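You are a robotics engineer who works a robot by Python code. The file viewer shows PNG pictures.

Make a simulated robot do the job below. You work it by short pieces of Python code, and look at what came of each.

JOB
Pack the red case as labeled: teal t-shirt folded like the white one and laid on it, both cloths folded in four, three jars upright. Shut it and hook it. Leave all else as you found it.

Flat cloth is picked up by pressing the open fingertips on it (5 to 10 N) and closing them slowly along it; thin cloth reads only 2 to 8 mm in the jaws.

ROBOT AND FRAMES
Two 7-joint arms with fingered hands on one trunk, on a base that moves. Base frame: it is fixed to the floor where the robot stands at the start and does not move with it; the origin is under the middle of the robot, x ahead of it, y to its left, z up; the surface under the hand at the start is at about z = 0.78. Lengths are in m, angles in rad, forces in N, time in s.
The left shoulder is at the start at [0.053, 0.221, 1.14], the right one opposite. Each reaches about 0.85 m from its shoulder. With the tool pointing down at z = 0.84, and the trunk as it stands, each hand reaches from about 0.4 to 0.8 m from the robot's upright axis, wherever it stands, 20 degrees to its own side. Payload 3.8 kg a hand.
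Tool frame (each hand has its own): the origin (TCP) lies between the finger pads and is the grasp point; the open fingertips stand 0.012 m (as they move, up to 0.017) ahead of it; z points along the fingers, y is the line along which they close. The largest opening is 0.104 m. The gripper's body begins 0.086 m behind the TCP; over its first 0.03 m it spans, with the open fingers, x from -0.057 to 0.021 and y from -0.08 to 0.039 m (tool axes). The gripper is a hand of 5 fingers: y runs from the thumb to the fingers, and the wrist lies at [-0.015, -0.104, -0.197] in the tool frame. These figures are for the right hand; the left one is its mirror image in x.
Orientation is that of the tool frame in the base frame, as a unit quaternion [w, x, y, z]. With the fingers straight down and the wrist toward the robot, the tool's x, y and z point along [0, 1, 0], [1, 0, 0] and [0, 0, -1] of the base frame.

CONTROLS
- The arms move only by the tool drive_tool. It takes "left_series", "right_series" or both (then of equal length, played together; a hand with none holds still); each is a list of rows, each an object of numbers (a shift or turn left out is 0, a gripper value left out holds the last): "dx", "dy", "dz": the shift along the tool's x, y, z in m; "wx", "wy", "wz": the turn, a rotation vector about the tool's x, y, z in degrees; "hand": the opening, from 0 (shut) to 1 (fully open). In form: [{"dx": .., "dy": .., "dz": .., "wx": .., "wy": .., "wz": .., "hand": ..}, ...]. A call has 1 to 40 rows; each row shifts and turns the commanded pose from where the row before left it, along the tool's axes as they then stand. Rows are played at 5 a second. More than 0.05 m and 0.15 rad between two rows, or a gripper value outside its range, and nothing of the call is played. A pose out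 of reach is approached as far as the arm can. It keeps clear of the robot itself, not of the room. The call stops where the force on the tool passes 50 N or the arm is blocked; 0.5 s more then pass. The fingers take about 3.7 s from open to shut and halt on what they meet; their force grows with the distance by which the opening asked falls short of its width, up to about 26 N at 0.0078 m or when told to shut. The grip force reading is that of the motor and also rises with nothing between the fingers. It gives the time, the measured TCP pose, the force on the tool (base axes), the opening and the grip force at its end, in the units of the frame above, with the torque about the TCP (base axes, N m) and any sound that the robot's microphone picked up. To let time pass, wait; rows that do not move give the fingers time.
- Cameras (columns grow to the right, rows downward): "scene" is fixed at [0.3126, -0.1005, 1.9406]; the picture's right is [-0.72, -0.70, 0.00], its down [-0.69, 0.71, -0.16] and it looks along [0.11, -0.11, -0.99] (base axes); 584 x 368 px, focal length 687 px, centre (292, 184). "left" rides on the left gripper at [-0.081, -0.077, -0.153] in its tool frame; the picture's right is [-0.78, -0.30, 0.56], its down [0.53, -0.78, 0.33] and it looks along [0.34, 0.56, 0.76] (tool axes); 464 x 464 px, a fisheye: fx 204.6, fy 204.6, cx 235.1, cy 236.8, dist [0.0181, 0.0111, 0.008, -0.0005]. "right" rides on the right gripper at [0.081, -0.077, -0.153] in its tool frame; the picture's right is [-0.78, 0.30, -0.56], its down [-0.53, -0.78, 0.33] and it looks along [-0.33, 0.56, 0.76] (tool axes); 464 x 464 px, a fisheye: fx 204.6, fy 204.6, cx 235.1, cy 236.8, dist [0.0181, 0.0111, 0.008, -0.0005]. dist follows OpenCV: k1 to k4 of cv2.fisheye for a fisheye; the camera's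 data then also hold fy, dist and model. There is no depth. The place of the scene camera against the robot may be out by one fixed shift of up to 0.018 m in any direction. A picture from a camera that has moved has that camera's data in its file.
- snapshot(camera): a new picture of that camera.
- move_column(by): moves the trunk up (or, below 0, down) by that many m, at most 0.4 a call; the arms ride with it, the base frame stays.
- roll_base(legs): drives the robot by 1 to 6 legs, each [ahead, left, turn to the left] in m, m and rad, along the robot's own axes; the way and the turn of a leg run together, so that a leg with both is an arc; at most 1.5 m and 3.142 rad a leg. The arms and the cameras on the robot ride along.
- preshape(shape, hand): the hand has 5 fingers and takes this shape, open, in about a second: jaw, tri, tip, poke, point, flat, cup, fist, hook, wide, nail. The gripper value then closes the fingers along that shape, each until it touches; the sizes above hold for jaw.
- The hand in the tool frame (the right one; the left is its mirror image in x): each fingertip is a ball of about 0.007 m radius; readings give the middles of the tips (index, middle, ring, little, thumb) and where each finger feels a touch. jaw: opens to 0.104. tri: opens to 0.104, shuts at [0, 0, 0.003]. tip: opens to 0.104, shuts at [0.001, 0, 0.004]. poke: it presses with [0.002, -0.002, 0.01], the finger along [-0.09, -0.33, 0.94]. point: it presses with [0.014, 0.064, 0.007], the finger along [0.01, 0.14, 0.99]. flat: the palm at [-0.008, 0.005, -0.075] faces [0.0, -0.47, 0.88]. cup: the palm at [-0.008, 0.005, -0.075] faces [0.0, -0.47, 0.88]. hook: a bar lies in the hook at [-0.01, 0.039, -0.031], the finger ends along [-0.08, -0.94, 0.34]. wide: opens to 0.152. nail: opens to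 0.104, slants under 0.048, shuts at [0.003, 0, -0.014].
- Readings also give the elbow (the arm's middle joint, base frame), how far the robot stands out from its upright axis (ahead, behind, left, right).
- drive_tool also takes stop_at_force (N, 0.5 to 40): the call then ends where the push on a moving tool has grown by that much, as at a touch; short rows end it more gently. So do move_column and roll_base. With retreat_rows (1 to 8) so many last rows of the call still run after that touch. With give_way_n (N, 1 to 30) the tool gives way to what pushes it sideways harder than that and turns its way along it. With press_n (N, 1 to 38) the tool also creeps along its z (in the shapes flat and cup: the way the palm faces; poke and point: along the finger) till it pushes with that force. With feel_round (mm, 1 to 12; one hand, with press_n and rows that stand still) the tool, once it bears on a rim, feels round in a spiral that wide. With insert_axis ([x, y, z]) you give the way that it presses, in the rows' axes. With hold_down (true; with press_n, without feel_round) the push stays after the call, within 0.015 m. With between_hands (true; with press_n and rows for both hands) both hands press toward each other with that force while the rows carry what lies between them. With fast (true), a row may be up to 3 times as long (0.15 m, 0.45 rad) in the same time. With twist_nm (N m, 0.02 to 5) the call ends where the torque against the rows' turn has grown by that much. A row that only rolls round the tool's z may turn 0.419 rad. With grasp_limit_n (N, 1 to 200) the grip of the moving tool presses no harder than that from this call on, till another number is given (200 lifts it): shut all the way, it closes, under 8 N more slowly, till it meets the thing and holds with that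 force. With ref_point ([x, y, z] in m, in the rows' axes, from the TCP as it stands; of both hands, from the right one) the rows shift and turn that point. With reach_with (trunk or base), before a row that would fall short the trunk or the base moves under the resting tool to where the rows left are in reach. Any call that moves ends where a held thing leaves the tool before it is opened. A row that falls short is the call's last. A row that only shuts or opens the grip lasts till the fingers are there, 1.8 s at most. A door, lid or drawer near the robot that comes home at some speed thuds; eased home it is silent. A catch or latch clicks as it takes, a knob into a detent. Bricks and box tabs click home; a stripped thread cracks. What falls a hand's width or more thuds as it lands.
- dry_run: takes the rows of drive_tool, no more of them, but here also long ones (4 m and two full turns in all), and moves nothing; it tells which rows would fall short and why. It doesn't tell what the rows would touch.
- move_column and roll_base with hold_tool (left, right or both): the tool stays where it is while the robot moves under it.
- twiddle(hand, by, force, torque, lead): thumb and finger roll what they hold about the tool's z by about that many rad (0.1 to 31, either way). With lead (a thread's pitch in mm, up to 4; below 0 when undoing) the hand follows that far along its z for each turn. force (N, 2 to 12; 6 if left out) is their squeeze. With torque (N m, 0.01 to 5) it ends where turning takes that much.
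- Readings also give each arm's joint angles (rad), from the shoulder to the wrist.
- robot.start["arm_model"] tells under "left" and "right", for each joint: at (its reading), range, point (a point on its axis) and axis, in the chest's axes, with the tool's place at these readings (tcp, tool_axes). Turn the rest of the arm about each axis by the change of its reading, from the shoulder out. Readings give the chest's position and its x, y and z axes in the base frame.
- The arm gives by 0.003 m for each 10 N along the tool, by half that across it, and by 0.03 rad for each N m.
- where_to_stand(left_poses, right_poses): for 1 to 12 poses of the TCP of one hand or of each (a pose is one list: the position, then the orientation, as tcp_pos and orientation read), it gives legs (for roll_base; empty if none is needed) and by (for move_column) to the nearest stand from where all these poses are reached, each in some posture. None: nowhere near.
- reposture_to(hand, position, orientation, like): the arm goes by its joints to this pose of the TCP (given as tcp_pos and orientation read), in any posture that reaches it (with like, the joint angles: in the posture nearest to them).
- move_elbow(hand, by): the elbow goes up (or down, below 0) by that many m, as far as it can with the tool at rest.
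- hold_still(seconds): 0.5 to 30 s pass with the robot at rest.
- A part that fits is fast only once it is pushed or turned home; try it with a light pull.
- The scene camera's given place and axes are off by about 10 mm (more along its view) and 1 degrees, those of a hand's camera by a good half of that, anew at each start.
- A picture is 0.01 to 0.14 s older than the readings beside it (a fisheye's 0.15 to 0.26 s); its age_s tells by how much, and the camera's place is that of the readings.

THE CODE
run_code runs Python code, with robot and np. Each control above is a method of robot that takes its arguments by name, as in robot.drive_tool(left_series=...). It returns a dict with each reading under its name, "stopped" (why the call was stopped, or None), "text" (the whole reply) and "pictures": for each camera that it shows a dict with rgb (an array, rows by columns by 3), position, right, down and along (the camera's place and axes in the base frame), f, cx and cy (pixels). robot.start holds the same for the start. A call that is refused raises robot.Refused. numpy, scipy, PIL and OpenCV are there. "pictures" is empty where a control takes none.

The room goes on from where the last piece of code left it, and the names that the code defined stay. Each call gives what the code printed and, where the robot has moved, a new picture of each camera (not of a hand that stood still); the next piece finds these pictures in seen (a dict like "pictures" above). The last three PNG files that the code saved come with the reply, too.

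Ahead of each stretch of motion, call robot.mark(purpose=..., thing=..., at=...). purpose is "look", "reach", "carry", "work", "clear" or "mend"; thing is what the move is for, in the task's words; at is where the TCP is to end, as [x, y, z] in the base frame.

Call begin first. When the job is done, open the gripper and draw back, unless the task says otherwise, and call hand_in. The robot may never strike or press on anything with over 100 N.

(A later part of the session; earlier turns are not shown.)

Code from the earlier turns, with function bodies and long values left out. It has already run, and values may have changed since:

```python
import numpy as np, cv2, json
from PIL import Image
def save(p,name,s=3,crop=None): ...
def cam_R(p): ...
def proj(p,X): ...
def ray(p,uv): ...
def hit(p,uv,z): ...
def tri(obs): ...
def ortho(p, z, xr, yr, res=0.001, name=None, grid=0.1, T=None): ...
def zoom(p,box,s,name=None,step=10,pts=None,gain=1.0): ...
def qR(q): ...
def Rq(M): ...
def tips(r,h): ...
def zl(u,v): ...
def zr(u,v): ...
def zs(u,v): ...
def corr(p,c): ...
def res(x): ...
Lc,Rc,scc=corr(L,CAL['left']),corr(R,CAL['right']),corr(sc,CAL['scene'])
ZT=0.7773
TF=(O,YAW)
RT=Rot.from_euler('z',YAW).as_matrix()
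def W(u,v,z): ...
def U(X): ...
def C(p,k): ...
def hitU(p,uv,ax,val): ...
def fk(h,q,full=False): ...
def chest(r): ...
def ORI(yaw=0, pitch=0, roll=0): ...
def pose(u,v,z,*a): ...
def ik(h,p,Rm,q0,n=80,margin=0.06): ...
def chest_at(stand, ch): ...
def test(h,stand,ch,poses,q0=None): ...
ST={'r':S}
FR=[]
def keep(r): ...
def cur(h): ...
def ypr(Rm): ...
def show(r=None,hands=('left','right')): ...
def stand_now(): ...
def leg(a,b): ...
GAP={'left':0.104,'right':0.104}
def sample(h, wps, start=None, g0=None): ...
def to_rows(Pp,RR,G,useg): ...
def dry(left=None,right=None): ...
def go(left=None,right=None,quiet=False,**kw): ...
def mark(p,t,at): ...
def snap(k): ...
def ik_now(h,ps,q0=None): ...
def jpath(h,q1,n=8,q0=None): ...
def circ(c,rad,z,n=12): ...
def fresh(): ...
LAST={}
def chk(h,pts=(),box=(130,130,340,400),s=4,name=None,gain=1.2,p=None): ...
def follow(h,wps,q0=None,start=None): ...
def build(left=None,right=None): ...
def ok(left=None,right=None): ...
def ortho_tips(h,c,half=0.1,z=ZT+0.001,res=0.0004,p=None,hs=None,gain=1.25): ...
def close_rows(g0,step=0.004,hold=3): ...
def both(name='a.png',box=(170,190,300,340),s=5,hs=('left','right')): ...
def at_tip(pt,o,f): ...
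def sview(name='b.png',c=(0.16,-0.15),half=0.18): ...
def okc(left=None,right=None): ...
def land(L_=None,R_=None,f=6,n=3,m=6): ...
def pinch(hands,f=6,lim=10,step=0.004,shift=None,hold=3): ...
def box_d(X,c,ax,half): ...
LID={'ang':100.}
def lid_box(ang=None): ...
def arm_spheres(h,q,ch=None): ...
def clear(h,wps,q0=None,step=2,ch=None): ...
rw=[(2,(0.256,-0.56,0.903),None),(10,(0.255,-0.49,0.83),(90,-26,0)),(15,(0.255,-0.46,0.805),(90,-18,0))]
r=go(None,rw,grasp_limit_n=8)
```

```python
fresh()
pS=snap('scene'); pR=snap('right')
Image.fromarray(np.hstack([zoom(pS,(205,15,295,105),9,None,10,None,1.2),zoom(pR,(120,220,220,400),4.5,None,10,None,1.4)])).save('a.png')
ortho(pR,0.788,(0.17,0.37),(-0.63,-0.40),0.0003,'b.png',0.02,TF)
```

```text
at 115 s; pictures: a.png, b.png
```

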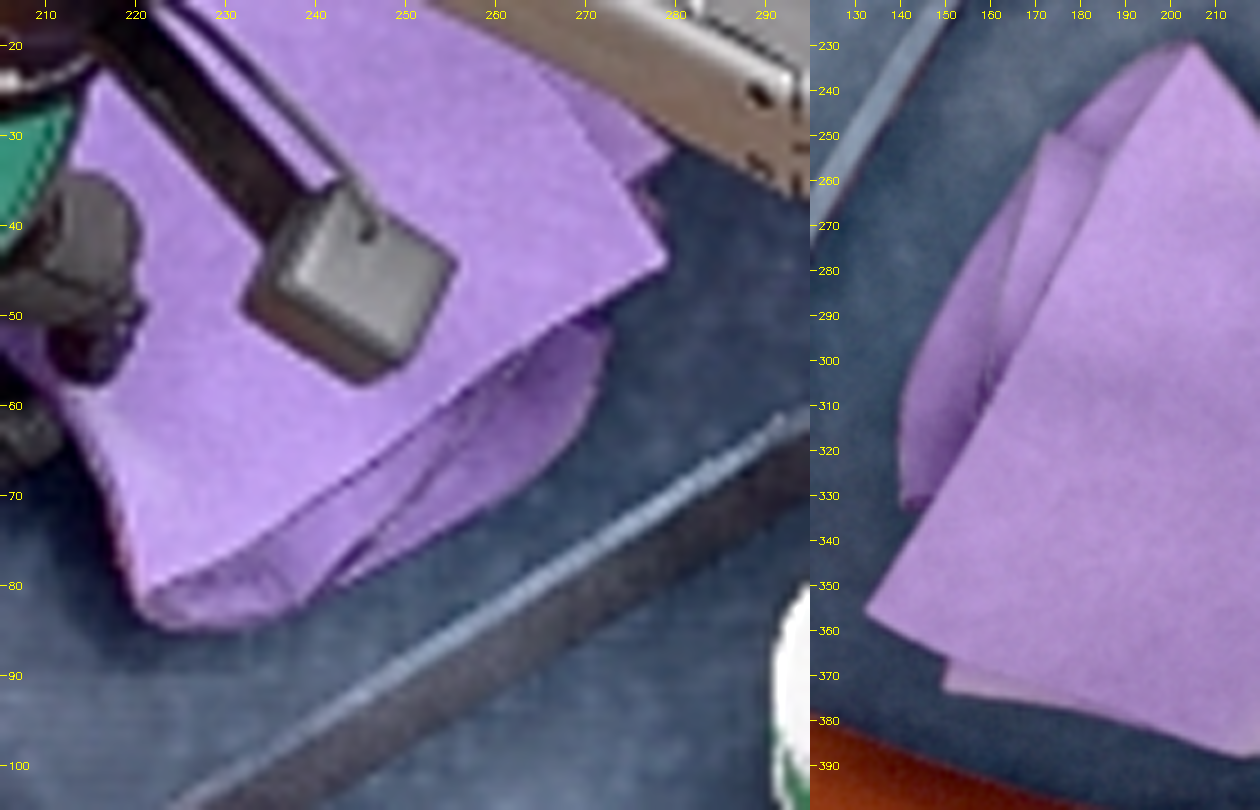

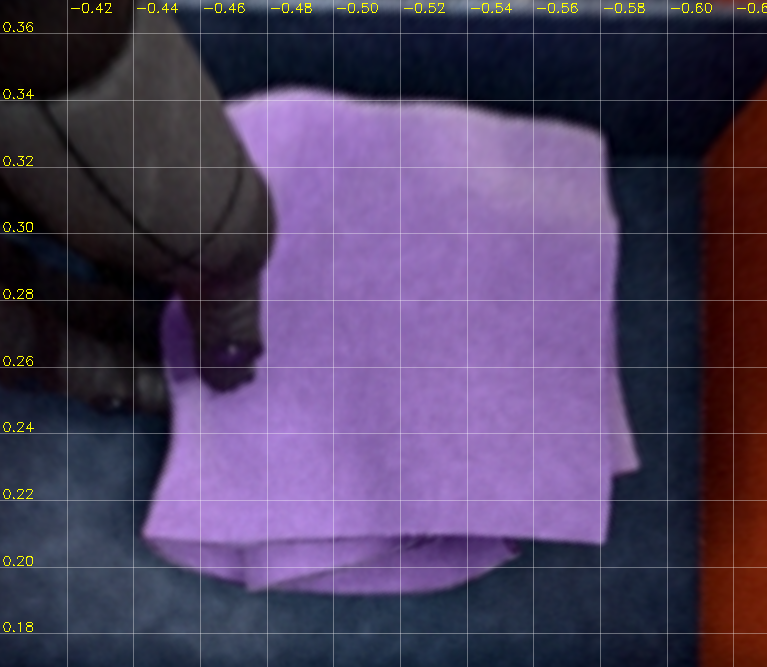

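```python
GAP['right']=0.004
rw=[(4,(0.243,-0.455,0.806),(90,-12,0),0.0),(5,None,None,0.008),(9,(0.243,-0.447,0.809),None,0.028),(10,None),(13,(0.243,-0.447,0.85),None,0.034),(19,(0.24,-0.42,0.96),(80,0,0),0.04)]
mark('clear','purple cloth',rw[-1][1])
r=go(None,rw)
both('a.png',hs=['right'],box=(60,120,340,420),s=3); sview(c=(0.24,-0.5))
```

```text
right [ 0.2406 -0.4203  0.96  ] [80.   0.   0.4] F [-0.2  0.1  0.6] gap 0.0389 gf 0.0 q [ 1.72  0.86 -1.51  1.32  2.09 -1.26 -1.01]
at 120 s; pictures: scene, right, a.png, b.png
```

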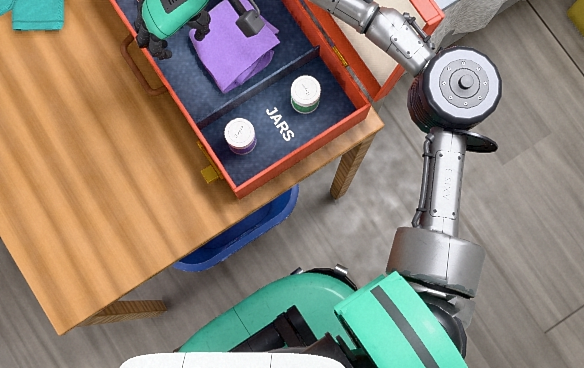

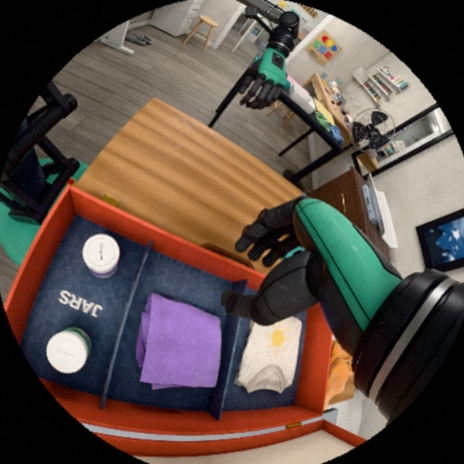

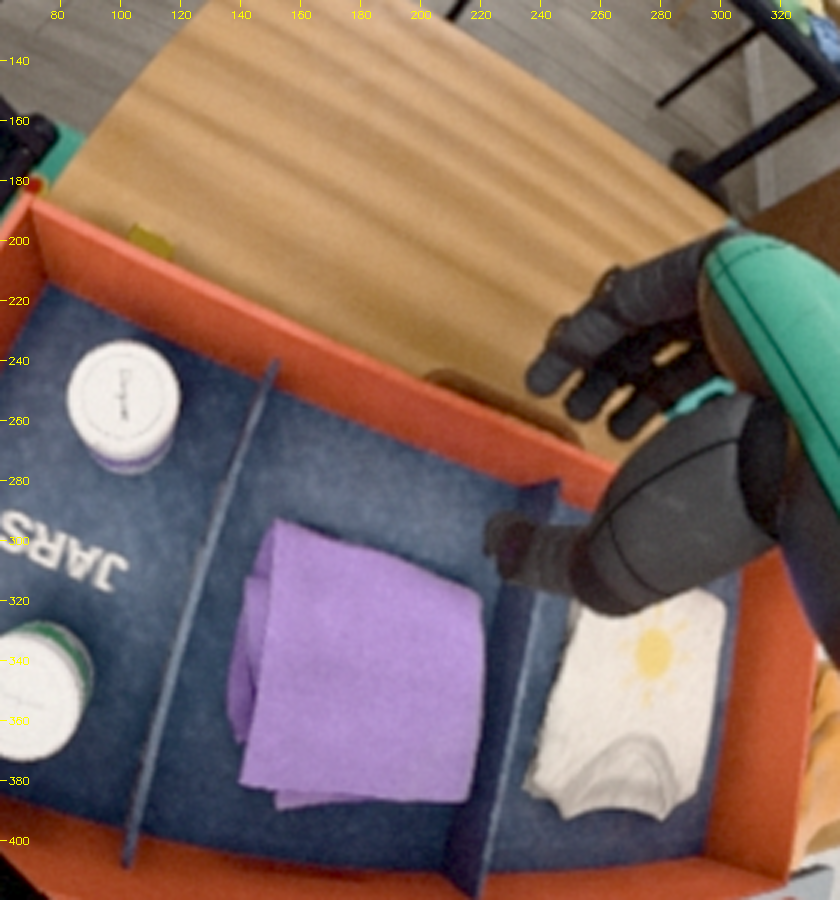

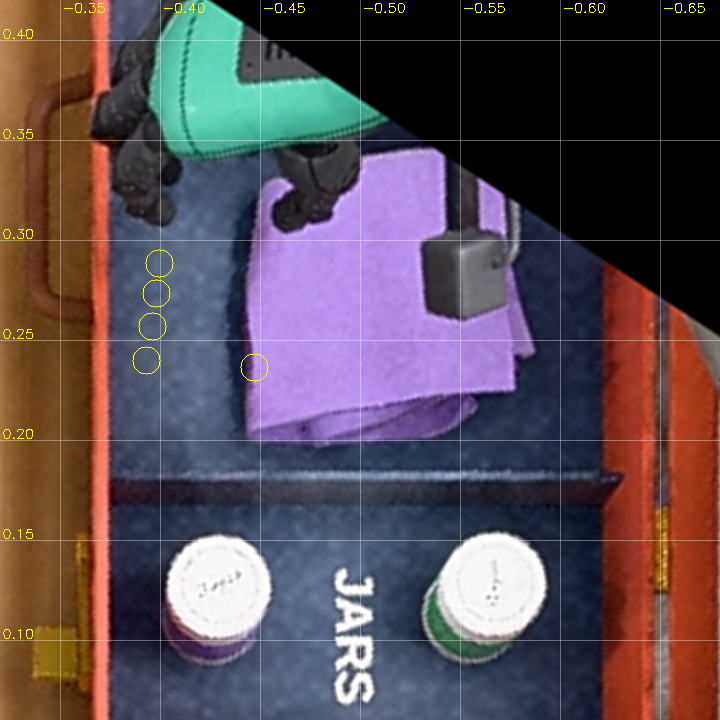

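```python
fresh()
pR=snap('right'); pL=snap('left')
ortho(pR,0.797,(0.33,0.60),(-0.64,-0.36),0.0004,'a.png',0.02,TF)
print([(i,k,U(p['position']).round(2).tolist()) for i,(k,p,_) in enumerate(FR) if k!='scene'][-14:])
ims=[ortho(p,0.0,(-1.0,2.0),(-0.8,2.2),0.005,None,0.5,TF) for p in(pL,pR)]
ims2=[ortho(C(p,k),0.0,(-1.0,2.0),(-0.8,2.2),0.005,None,0.5,TF) for k,p,_ in [f for f in FR if f[0]=='left'][2:4]]
Image.fromarray(np.vstack([np.hstack(ims),np.hstack(ims2)])).save('b.png')
zoom(pR,(160,0,464,240),4,'c.png',20,None,1.3)
```

```text
[(115, 'left', [0.1, 0.07, 1.05]), (116, 'right', [0.11, -0.25, 1.1]), (117, 'right', [0.18, -0.55, 1.09]), (120, 'right', [0.18, -0.55, 1.09]), (121, 'left', [0.1, 0.07, 1.05]), (122, 'right', [0.17, -0.49, 0.97]), (125, 'right', [0.17, -0.49, 0.97]), (126, 'left', [0.1, 0.07, 1.05]), (128, 'right', [0.17, -0.49, 0.97]), (129, 'right', [0.15, -0.48, 1.11]), (132, 'right', [0.15, -0.48, 1.11]), (133, 'left', [0.1, 0.07, 1.05]), (134, 'right', [0.15, -0.48, 1.11]), (135, 'left', [0.1, 0.07, 1.05])]
at 120 s; pictures: a.png, b.png, c.png
```

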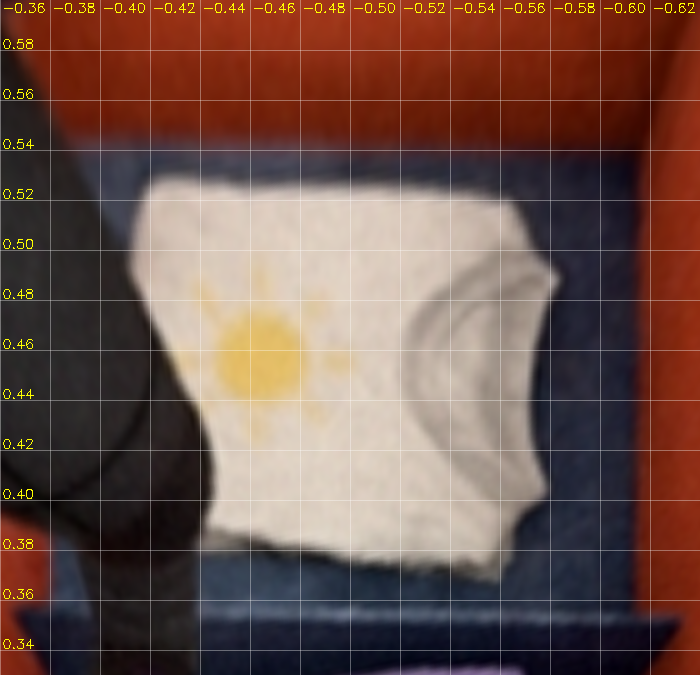

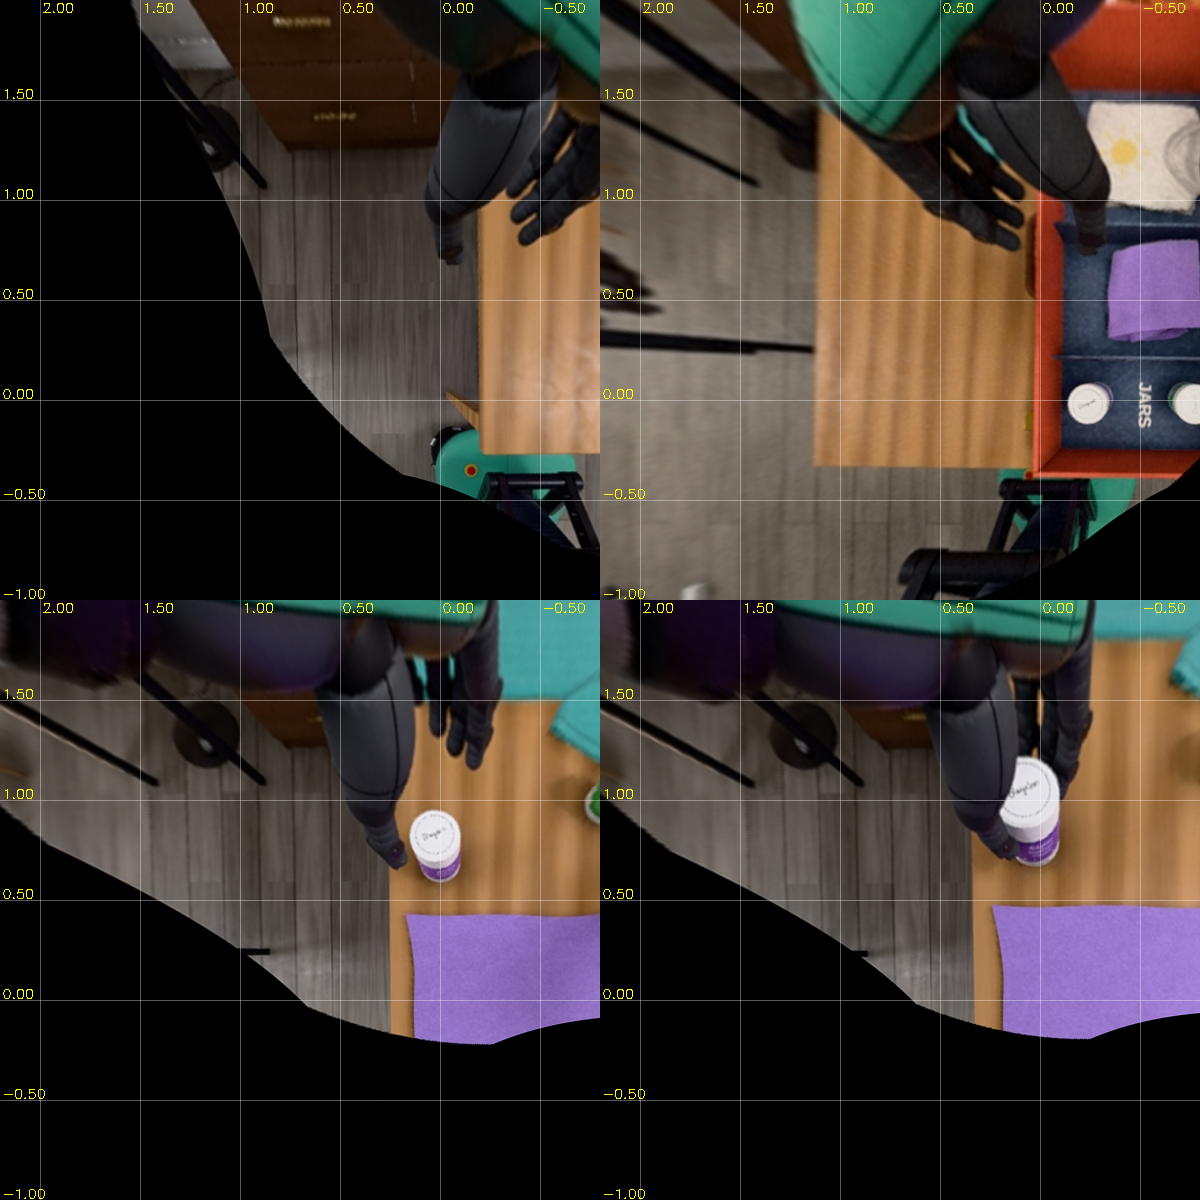

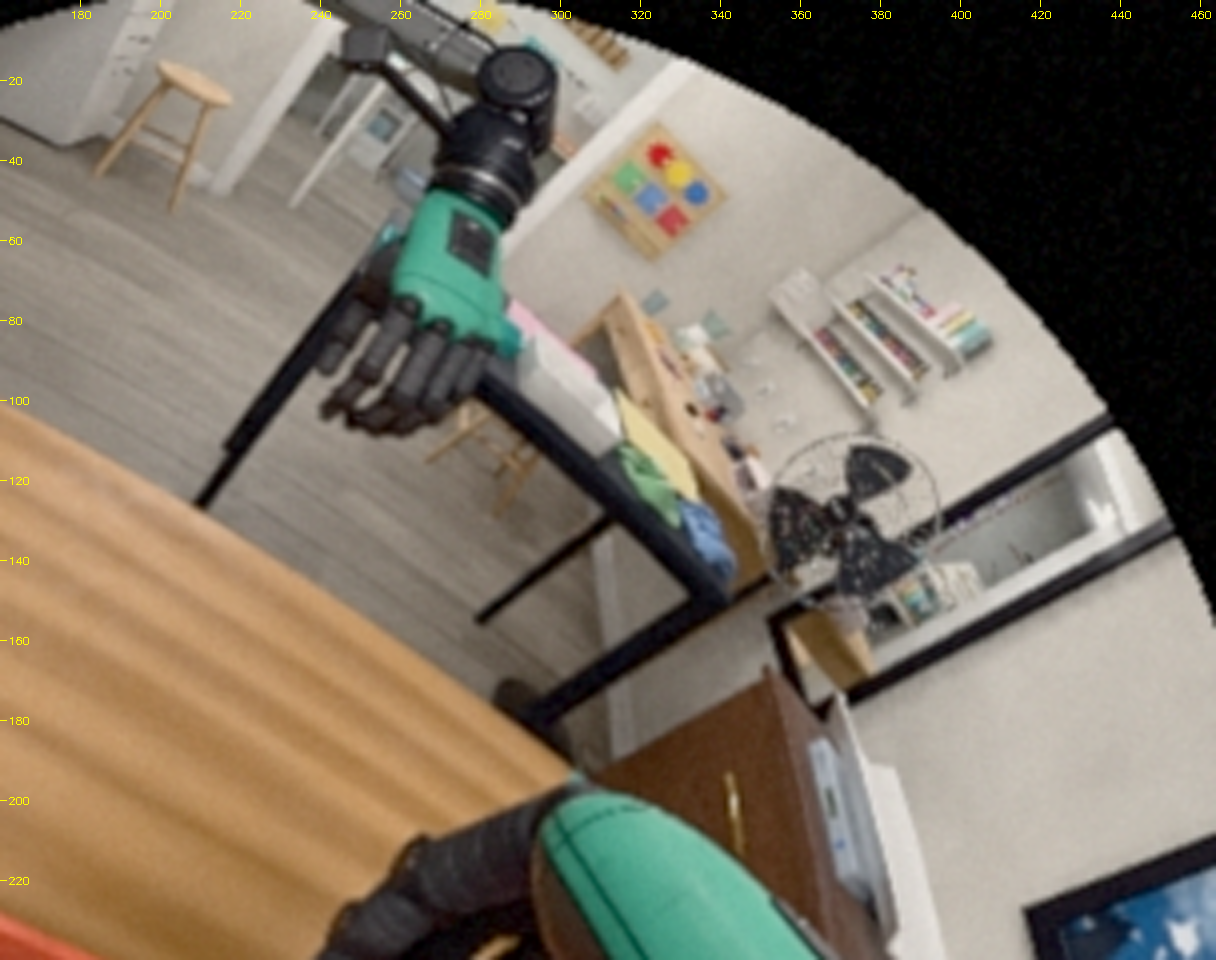

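```python
def persp(p,target,fov=50,size=(700,500),gain=1.2):
    d=W(*target)-p['position']; d/=np.linalg.norm(d); rt=np.cross(d,[0,0,1.]); rt/=np.linalg.norm(rt); dn=np.cross(d,rt)
    f_=size[0]/2/np.tan(np.radians(fov/2)); xs,ys=np.meshgrid(np.arange(size[0])-size[0]/2,np.arange(size[1])-size[1]/2)
    X=p['position']+d+xs[...,None]/f_*rt+ys[...,None]/f_*dn; uv=proj(p,X).astype(np.float32)-0.5
    im=cv2.remap(np.ascontiguousarray(p['rgb']),uv[...,0],uv[...,1],cv2.INTER_CUBIC)
    return (255*(im/255.)**(1/gain)).astype(np.uint8),dict(position=p['position'],right=rt,down=dn,along=d,f=f_,cx=size[0]/2,cy=size[1]/2)
idx=[i for i,(k,p,_) in enumerate(FR) if k=='right']
print([(i,U(FR[i][1]['position']).round(2).tolist()) for i in idx[-22:]])
sel=[i for i in idx if abs(U(FR[i][1]['position'])[1]+0.25)<0.02 and U(FR[i][1]['position'])[2]>1.05][:1]+[117,132]
V=[persp(C(FR[i][1],'right'),(0.6,1.0,0.6),70) for i in sel]+[persp(Lc,(0.6,1.0,0.6),70)]
Image.fromarray(np.vstack([np.hstack([V[0][0],V[1][0]]),np.hstack([V[2][0],V[3][0]])])).save('a.png')
```

```text
[(79, [0.11, -0.32, 0.97]), (81, [0.11, -0.32, 0.97]), (84, [0.1, -0.3, 0.94]), (86, [0.1, -0.3, 0.94]), (89, [0.06, -0.31, 1.08]), (92, [0.06, -0.31, 1.07]), (95, [0.16, -0.31, 0.95]), (98, [0.16, -0.31, 0.95]), (103, [0.16, -0.32, 0.98]), (105, [0.12, -0.24, 0.97]), (107, [0.12, -0.24, 0.97]), (110, [0.11, -0.25, 1.1]), (112, [0.11, -0.25, 1.1]), (116, [0.11, -0.25, 1.1]), (117, [0.18, -0.55, 1.09]), (120, [0.18, -0.55, 1.09]), (122, [0.17, -0.49, 0.97]), (125, [0.17, -0.49, 0.97]), (128, [0.17, -0.49, 0.97]), (129, [0.15, -0.48, 1.11]), (132, [0.15, -0.48, 1.11]), (134, [0.15, -0.48, 1.11])]
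at 120 s; pictures: a.png
```

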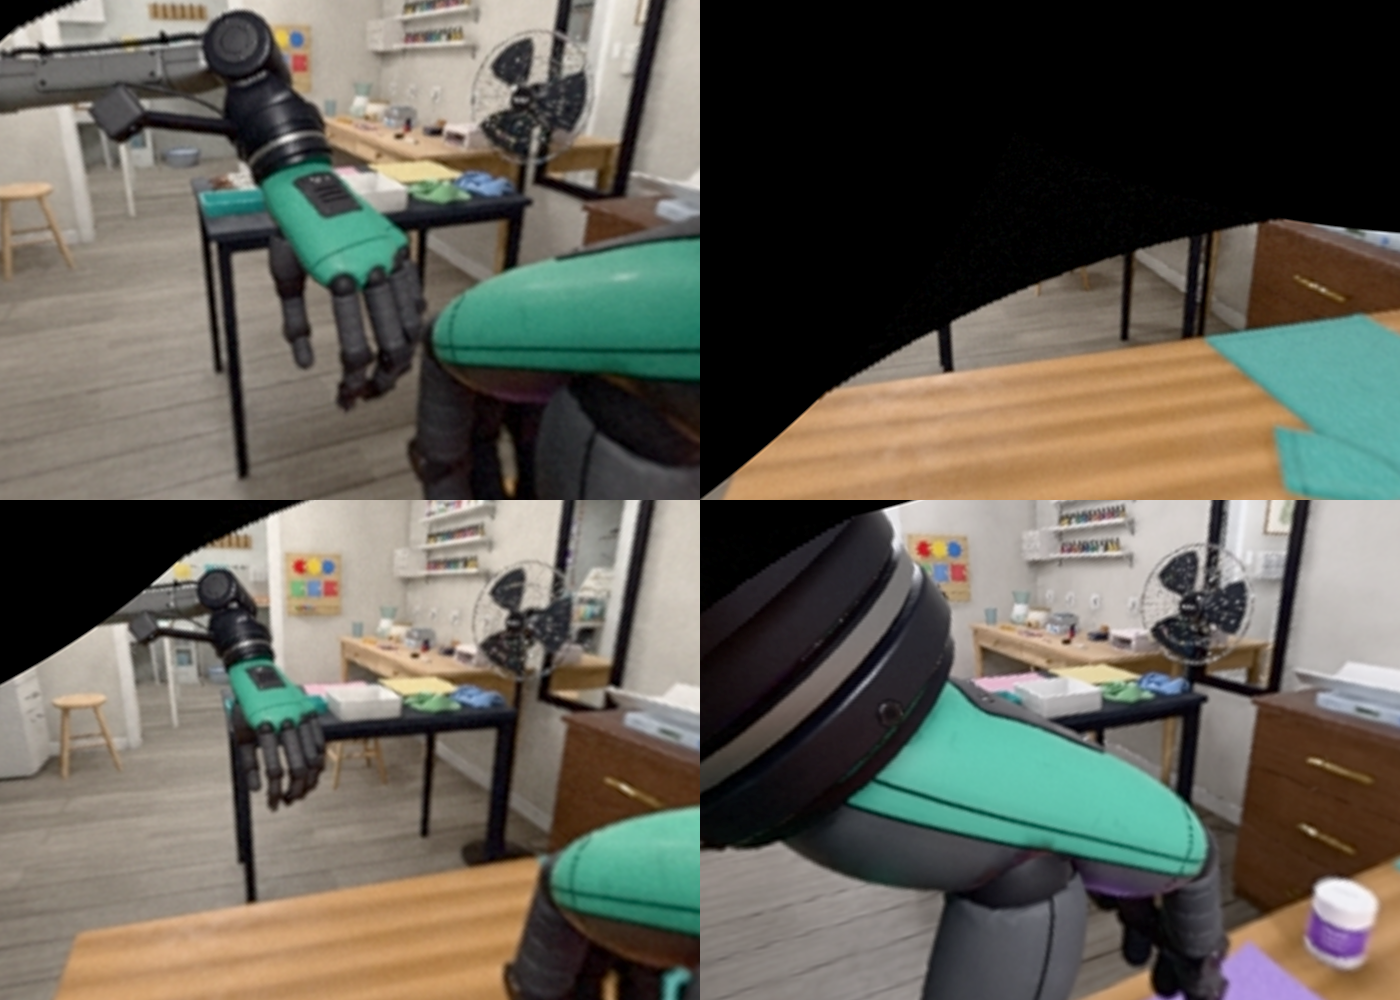

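```python
s0=stand_now(); sA=(0.0,0.385,-90); sB=(0.675,0.335,-90)
legs=[leg(s0,sA),leg(sA,sB)]; print(legs)
mark('reach','teal t-shirt',(0.865,-0.245,0.79))
r=keep(robot.roll_base(legs=legs)); show(); print(stand_now(),r['stands out'])
```

```text
[[-0.21351083282632205, 0.736122010402231, -1.5724718247901992], [0.05000000000000014, 0.675, 0.0]]
left [ 0.9277 -0.2061  0.8997] [-160.3    0.3    0.2] F [-0.1  0.1 -0.7] gap 0.0386 gf 0.1 q [ 1.25  1.08 -1.07  1.58  1.83 -1.19 -0.86]
right [ 0.4771 -0.2435  0.9597] [-10.3  -0.2   0.4] F [-0.1  0.2  0.5] gap 0.0389 gf 0.0 q [ 1.71  0.86 -1.51  1.32  2.09 -1.26 -1.01]
  | cut short: leg 1
(np.float64(0.6791996945381914), np.float64(0.32761027905001305), np.float64(-90.54592422598277)) [0.64, 0.36, 0.54, 0.49]
at 128 s; pictures: scene, right, left
```

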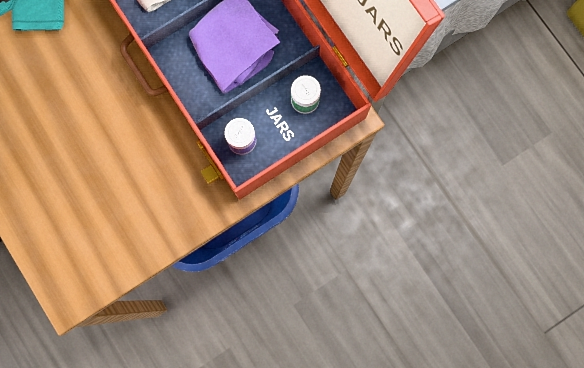

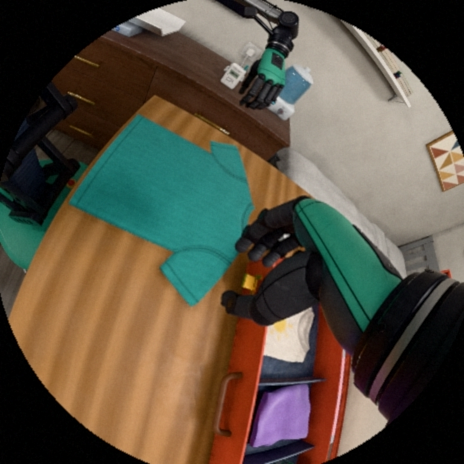

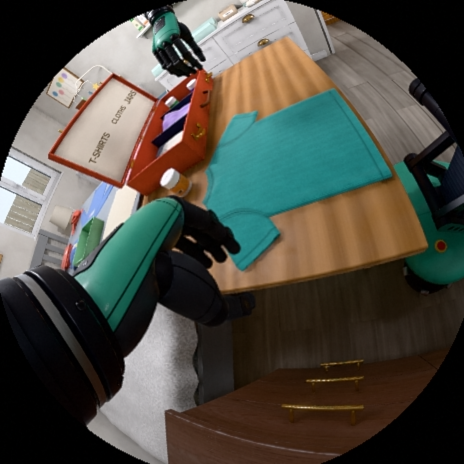

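```python
fresh()
print([l for l in r['text'].split('\n') if 'cut' in l or 'leg' in l or 'bump' in l])
pL,pR=C(LAST['left'],'left'),C(LAST['right'],'right')
ortho(pL,ZT+0.002,(0.40,0.98),(-0.50,0.06),0.0006,'a.png',0.05,TF); ortho(pR,ZT+0.002,(0.40,0.98),(-0.50,0.06),0.0006,'b.png',0.05,TF)
```

```text
['cut short: leg 1']
at 128 s; pictures: a.png, b.png
```

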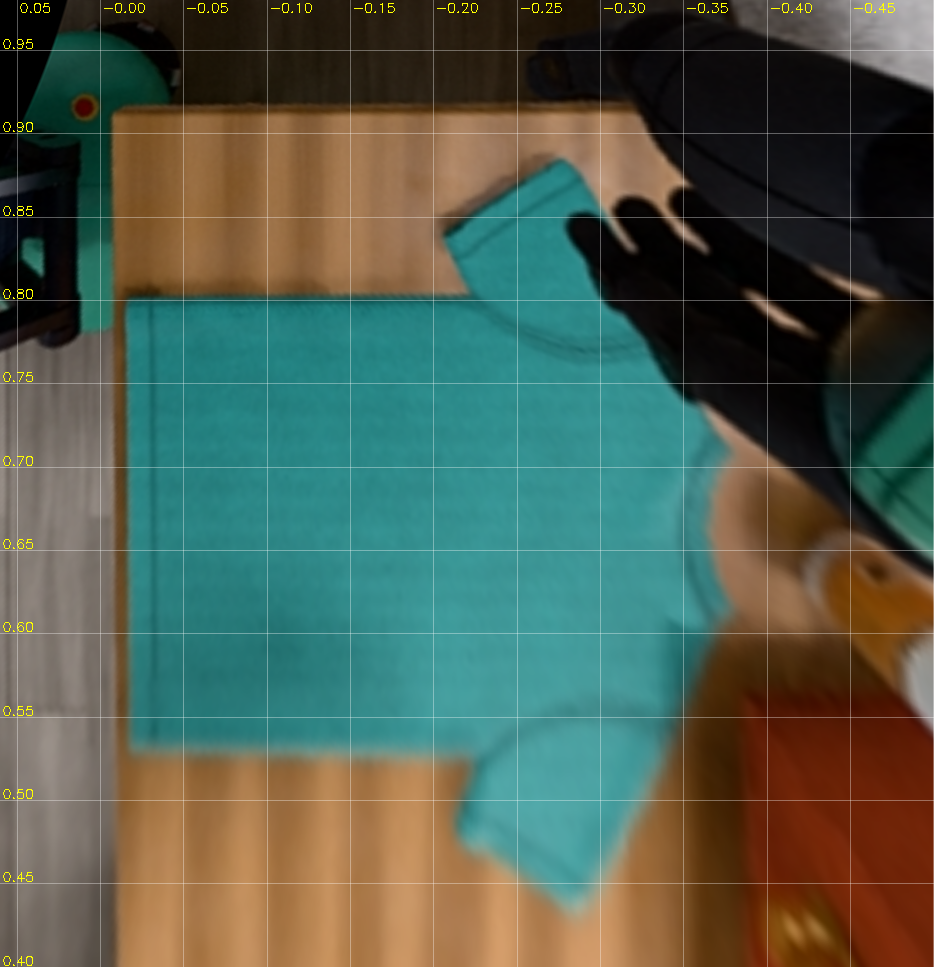

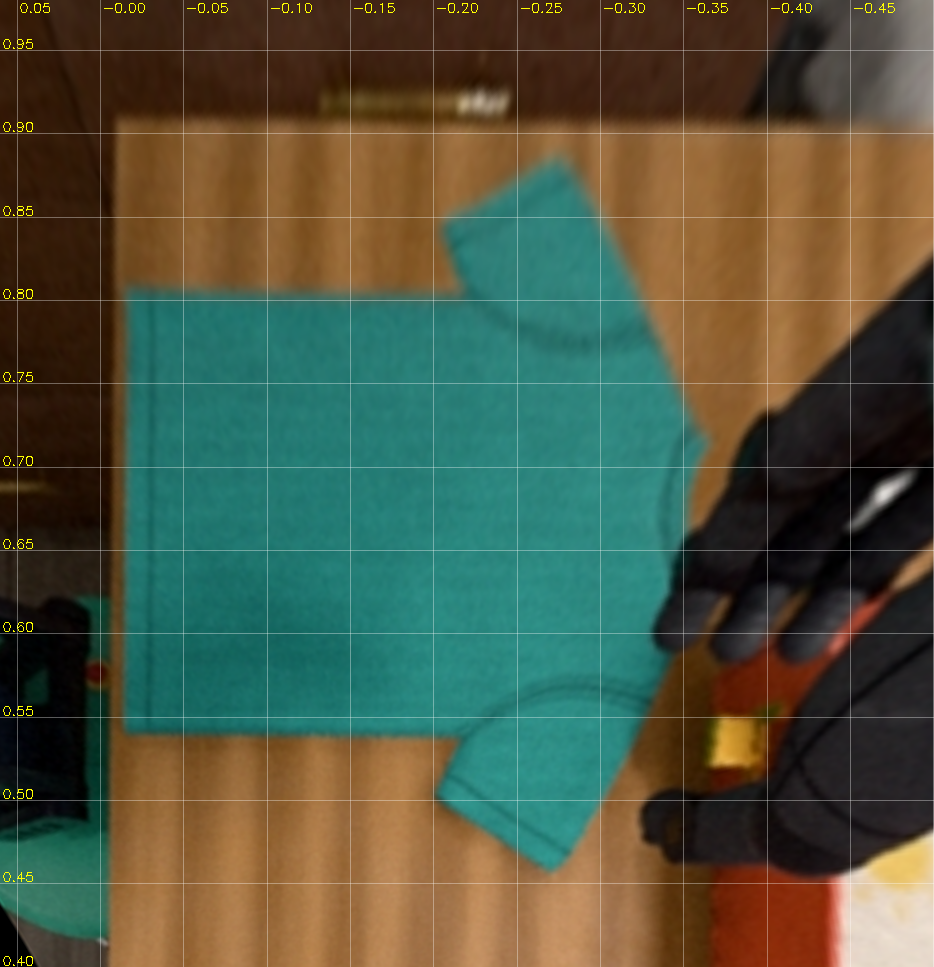

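```python
rw=[(9,(0.514,-0.24,0.812),(0,0,0),0.04)]
full=rw+[(11,(0.514,-0.24,0.79),None),(19,(0.605,-0.24,0.86),(0,-8,0)),(26,(0.68,-0.24,0.81),(0,-20,0))]
print(okc(None,full))
mark('reach','teal t-shirt',(0.514,-0.24,0.79))
r=go(None,rw)
Image.fromarray(ortho_tips('right',(0.53,-0.24),0.12,z=ZT+0.002,p=snap('right'))).save('a.png')
```

```text
True
right [ 0.5135 -0.2397  0.8116] [-0.   0.2  0. ] F [0.5 0.4 0.7] gap 0.0389 gf 0.0 q [ 1.46  0.7  -1.54  1.17  2.08 -1.13 -1.31]
at 131 s; pictures: scene, right, a.png
```

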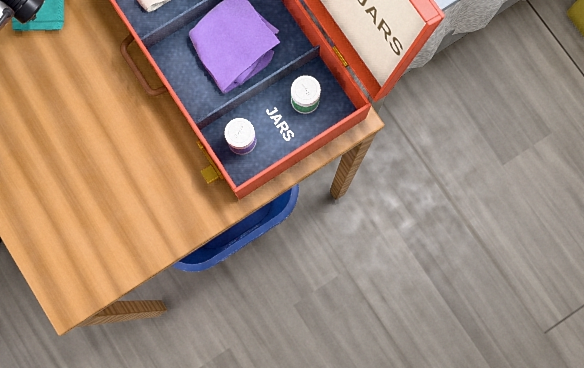

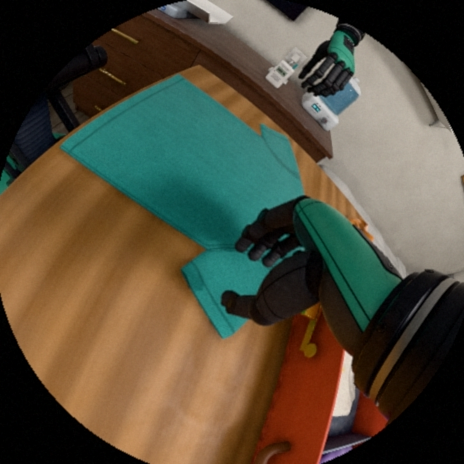

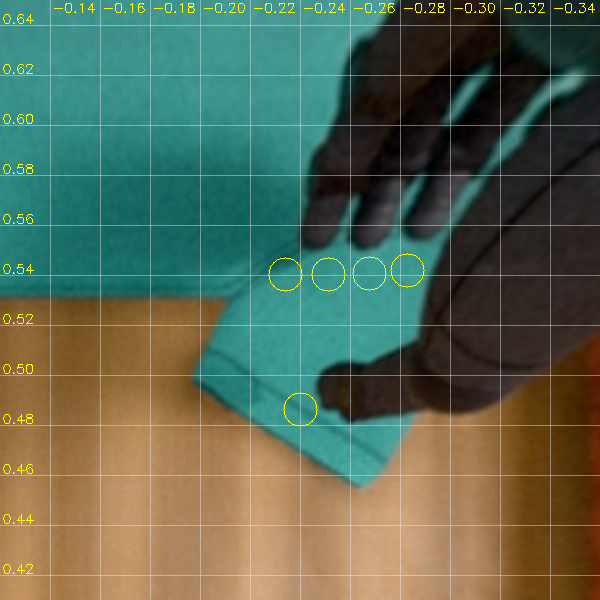

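```python
fresh()
r=land(None,(0.508,-0.24,0.795),f=6,m=5)
mark('work','teal t-shirt',(0.665,-0.24,0.81))
r=pinch(['right'],f=6,lim=8,shift={'right':(0.016,0,0)})
if r['right_finger_force']>4:
    r=go(None,[(3,(0.538,-0.24,0.815),None),(9,(0.61,-0.238,0.855),(0,-8,0))])
    zoom(snap('right'),(30,40,340,360),3,'a.png',20,None,1.5); zoom(snap('left'),(170,60,420,300),4,'b.png',20,None,1.3)
```

```text
right [ 0.5083 -0.2402  0.7859] [-0.   0.1 -0.1] F [0.1 0.9 2.7] gap 0.0392 gf 0.1 q [ 1.41  0.68 -1.53  1.11  2.07 -1.12 -1.36]
right [ 0.5247 -0.2409  0.7836] [-0.   0.3 -0.1] F [0.9 0.4 5.2] gap 0.0134 gf 7.5 q [ 1.4   0.65 -1.52  1.11  2.06 -1.1  -1.34]
right tips [0.0062, 0.0092, 0.0017] [-0.0116, 0.011, 0.002] [0.0005, -0.0056, 0.0]
right [ 0.6096 -0.2374  0.8517] [ 0.1 -8.2  0.1] F [0.6 0.5 0.5] gap 0.0129 gf 7.8 q [ 1.6   0.5  -1.6   1.23  1.91 -1.14 -0.96]
at 138 s; pictures: scene, right, a.png, b.png
```

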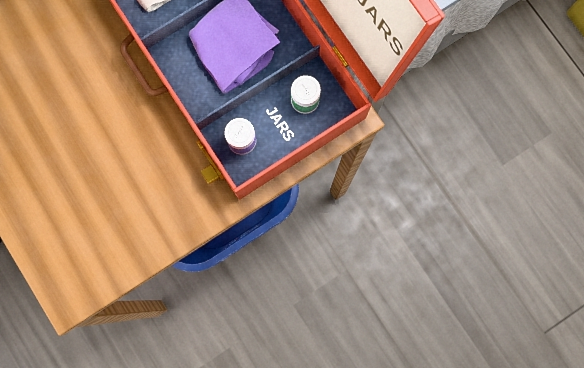

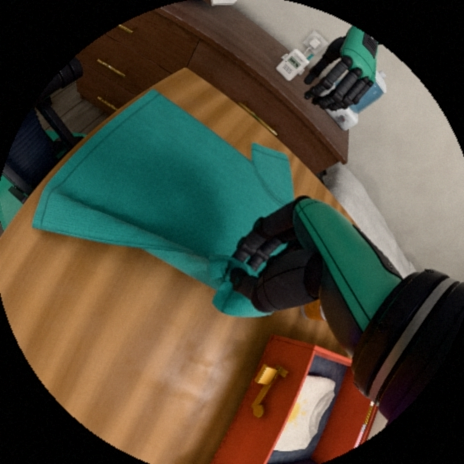

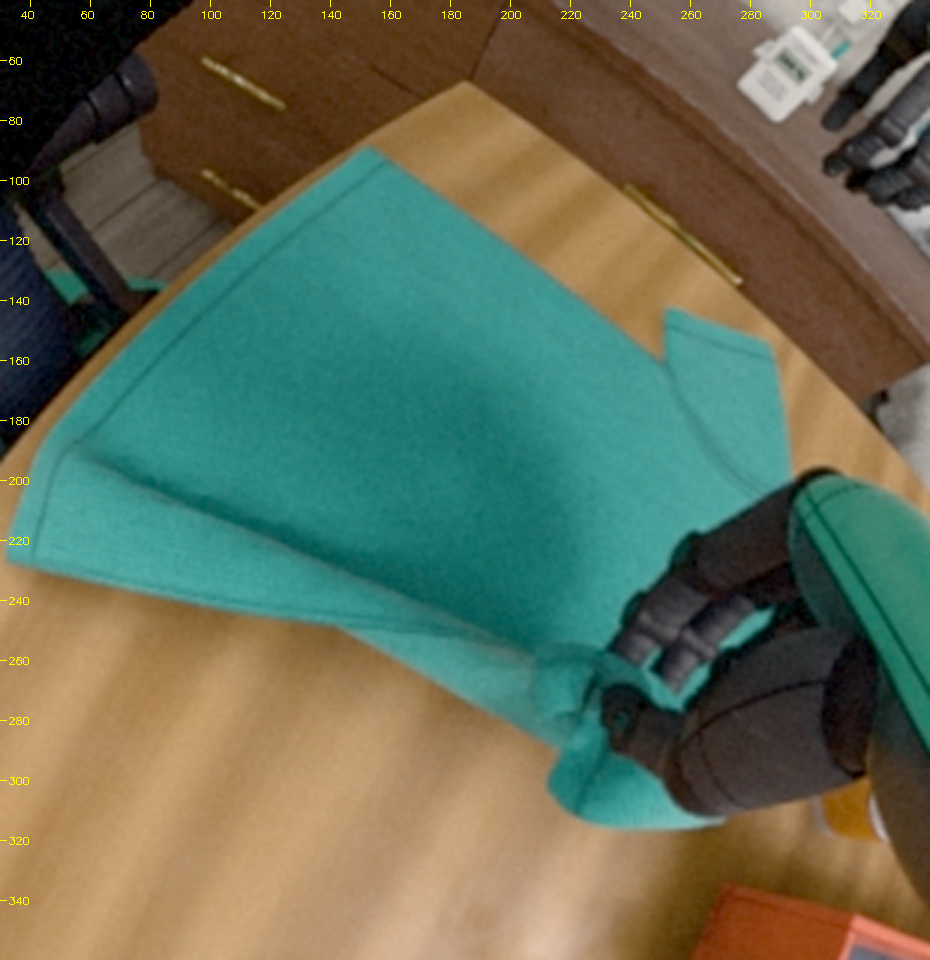

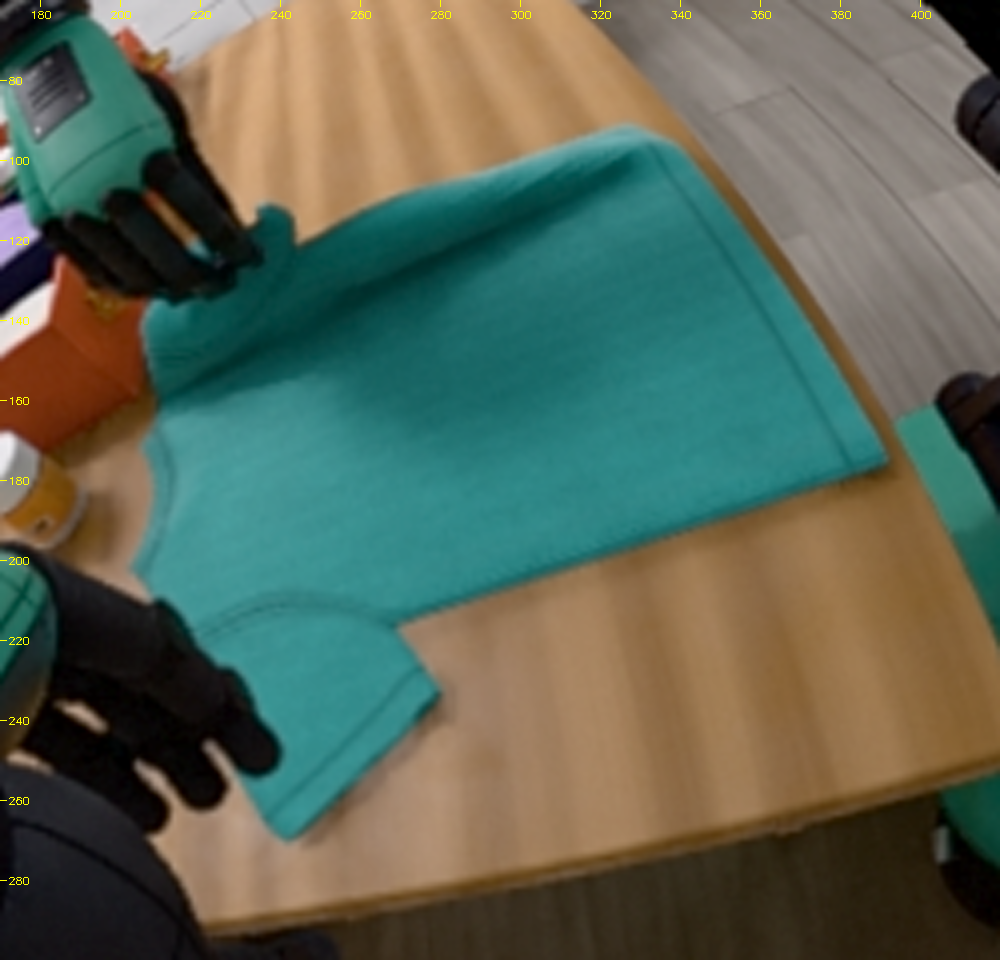

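```python
fresh()
pR=snap('right'); pL=snap('left')
print('corner',U(hit(pR,(33,227),ZT+0.002)),'crest@hem',U(hit(pR,(47,185),ZT+0.012)))
X,e=tri([(pR,(47,185)),(pL,(328,91))]); print(U(X),e)
X,e=tri([(pR,(207,252)),(pL,(244,121))]); print('armpit',U(X),e)
fI=(-0.006,0.047,0.004); oA=(180,-25,20)
lw=[(8,(0.72,-0.06,0.90),(-175,-10,10),0.07),(16,at_tip((0.51,-0.07,0.84),oA,fI),oA,0.08),(20,at_tip((0.505,-0.07,0.79),oA,fI),None)]
print(okc(lw,None))
def selfclear(ql,qr):
    A,ra,na=arm_spheres('left',ql); B,rb,nb=arm_spheres('right',qr)
    D=np.linalg.norm(A[:,None]-B[None],axis=-1)-ra[:,None]-rb[None]; i,j=np.unravel_index(D.argmin(),D.shape); return round(D.min(),3),na[i],nb[j]
for q,e in follow('left',lw)[::4]: print(q.round(2),round(e,3),selfclear(q,np.array(ST['r']['right_joint angles'])))
Image.fromarray(ortho_tips('right',(0.62,-0.15),0.17,z=ZT+0.002,p=pR,res=0.0005)).save('a.png')
```

```text
corner [ 0.5442 -0.034   0.7793] crest@hem [ 0.5888 -0.0214  0.7893]
[ 0.5855 -0.0392  0.8125] [[2.7, 1.7], [0.9, -1.3]]
armpit [ 0.6126 -0.2111  0.8437] [[7.5, 2.8], [3.5, -1.0]]
True
[ 1.25  1.08 -1.07  1.58  1.83 -1.19 -0.86] 0.0 (np.float64(0.261), 'palm', 'palm')
[ 1.24  1.14 -1.12  1.99  1.64 -1.12 -0.6 ] 0.0 (np.float64(0.196), 'palm', 'palm')
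[ 1.32  0.83 -1.26  2.22  1.29 -1.25 -0.21] 0.0 (np.float64(0.126), 'palm', 'cam')
[ 1.43  0.36 -1.41  1.97  1.1  -1.41 -0.1 ] 0.0 (np.float64(0.044), 'palm', 'cam')
[ 1.46  0.08 -1.51  1.72  1.03 -1.43 -0.12] 0.0 (np.float64(0.04), 'palm', 'cam')
[ 1.39  0.07 -1.58  1.66  0.95 -1.34 -0.12] 0.0 (np.float64(0.051), 'wrist', 'cam')
at 138 s; pictures: scene, a.png
```

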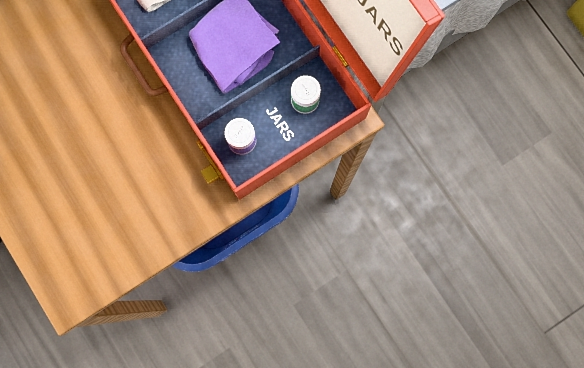

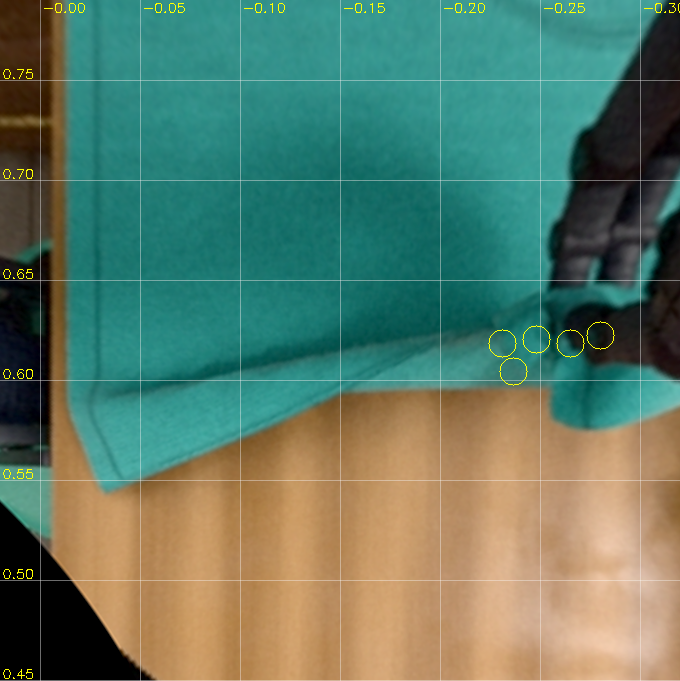

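```python
oA=(180,-28,14)
lw=[(8,(0.72,-0.06,0.90),(-175,-10,8),0.07),(15,at_tip((0.535,-0.078,0.85),oA,fI),oA,0.08),(20,at_tip((0.527,-0.078,0.789),oA,fI),None)]
rw=[(8,(0.628,-0.24,0.88),(22,0,0)),(20,None)]
A=follow('left',lw);B=follow('right',rw)
print([selfclear(a[0],b[0]) for a,b in zip(A[10::2],B[10::2])])
if okc(lw,rw):
    mark('reach','teal t-shirt',lw[-1][1])
    r=go(lw,rw)
    zoom(snap('right'),(30,40,340,360),3,'a.png',20,None,1.5); zoom(snap('left'),(100,120,380,400),3.5,'b.png',20,None,1.5)
```

```text
[(np.float64(0.116), 'palm', 'palm'), (np.float64(0.087), 'palm', 'cam'), (np.float64(0.065), 'wrist', 'fore'), (np.float64(0.058), 'palm', 'fore'), (np.float64(0.062), 'wrist', 'fore'), (np.float64(0.066), 'wrist', 'fore')]
left [ 0.5658 -0.0835  0.8163] [179.9 -28.   13.9] F [-0.6 -0.   0.2] gap 0.0809 gf 0.1 q [ 1.4   0.08 -1.55  1.59  1.06 -1.39 -0.17]
right [ 0.6285 -0.2399  0.8801] [21.9  0.2  0.1] F [-0.1  0.7  0.4] gap 0.0129 gf 8.2 q [ 1.56  0.35 -1.47  0.94  2.06 -1.42 -1.44]
at 142 s; pictures: scene, right, left, a.png, b.png
```

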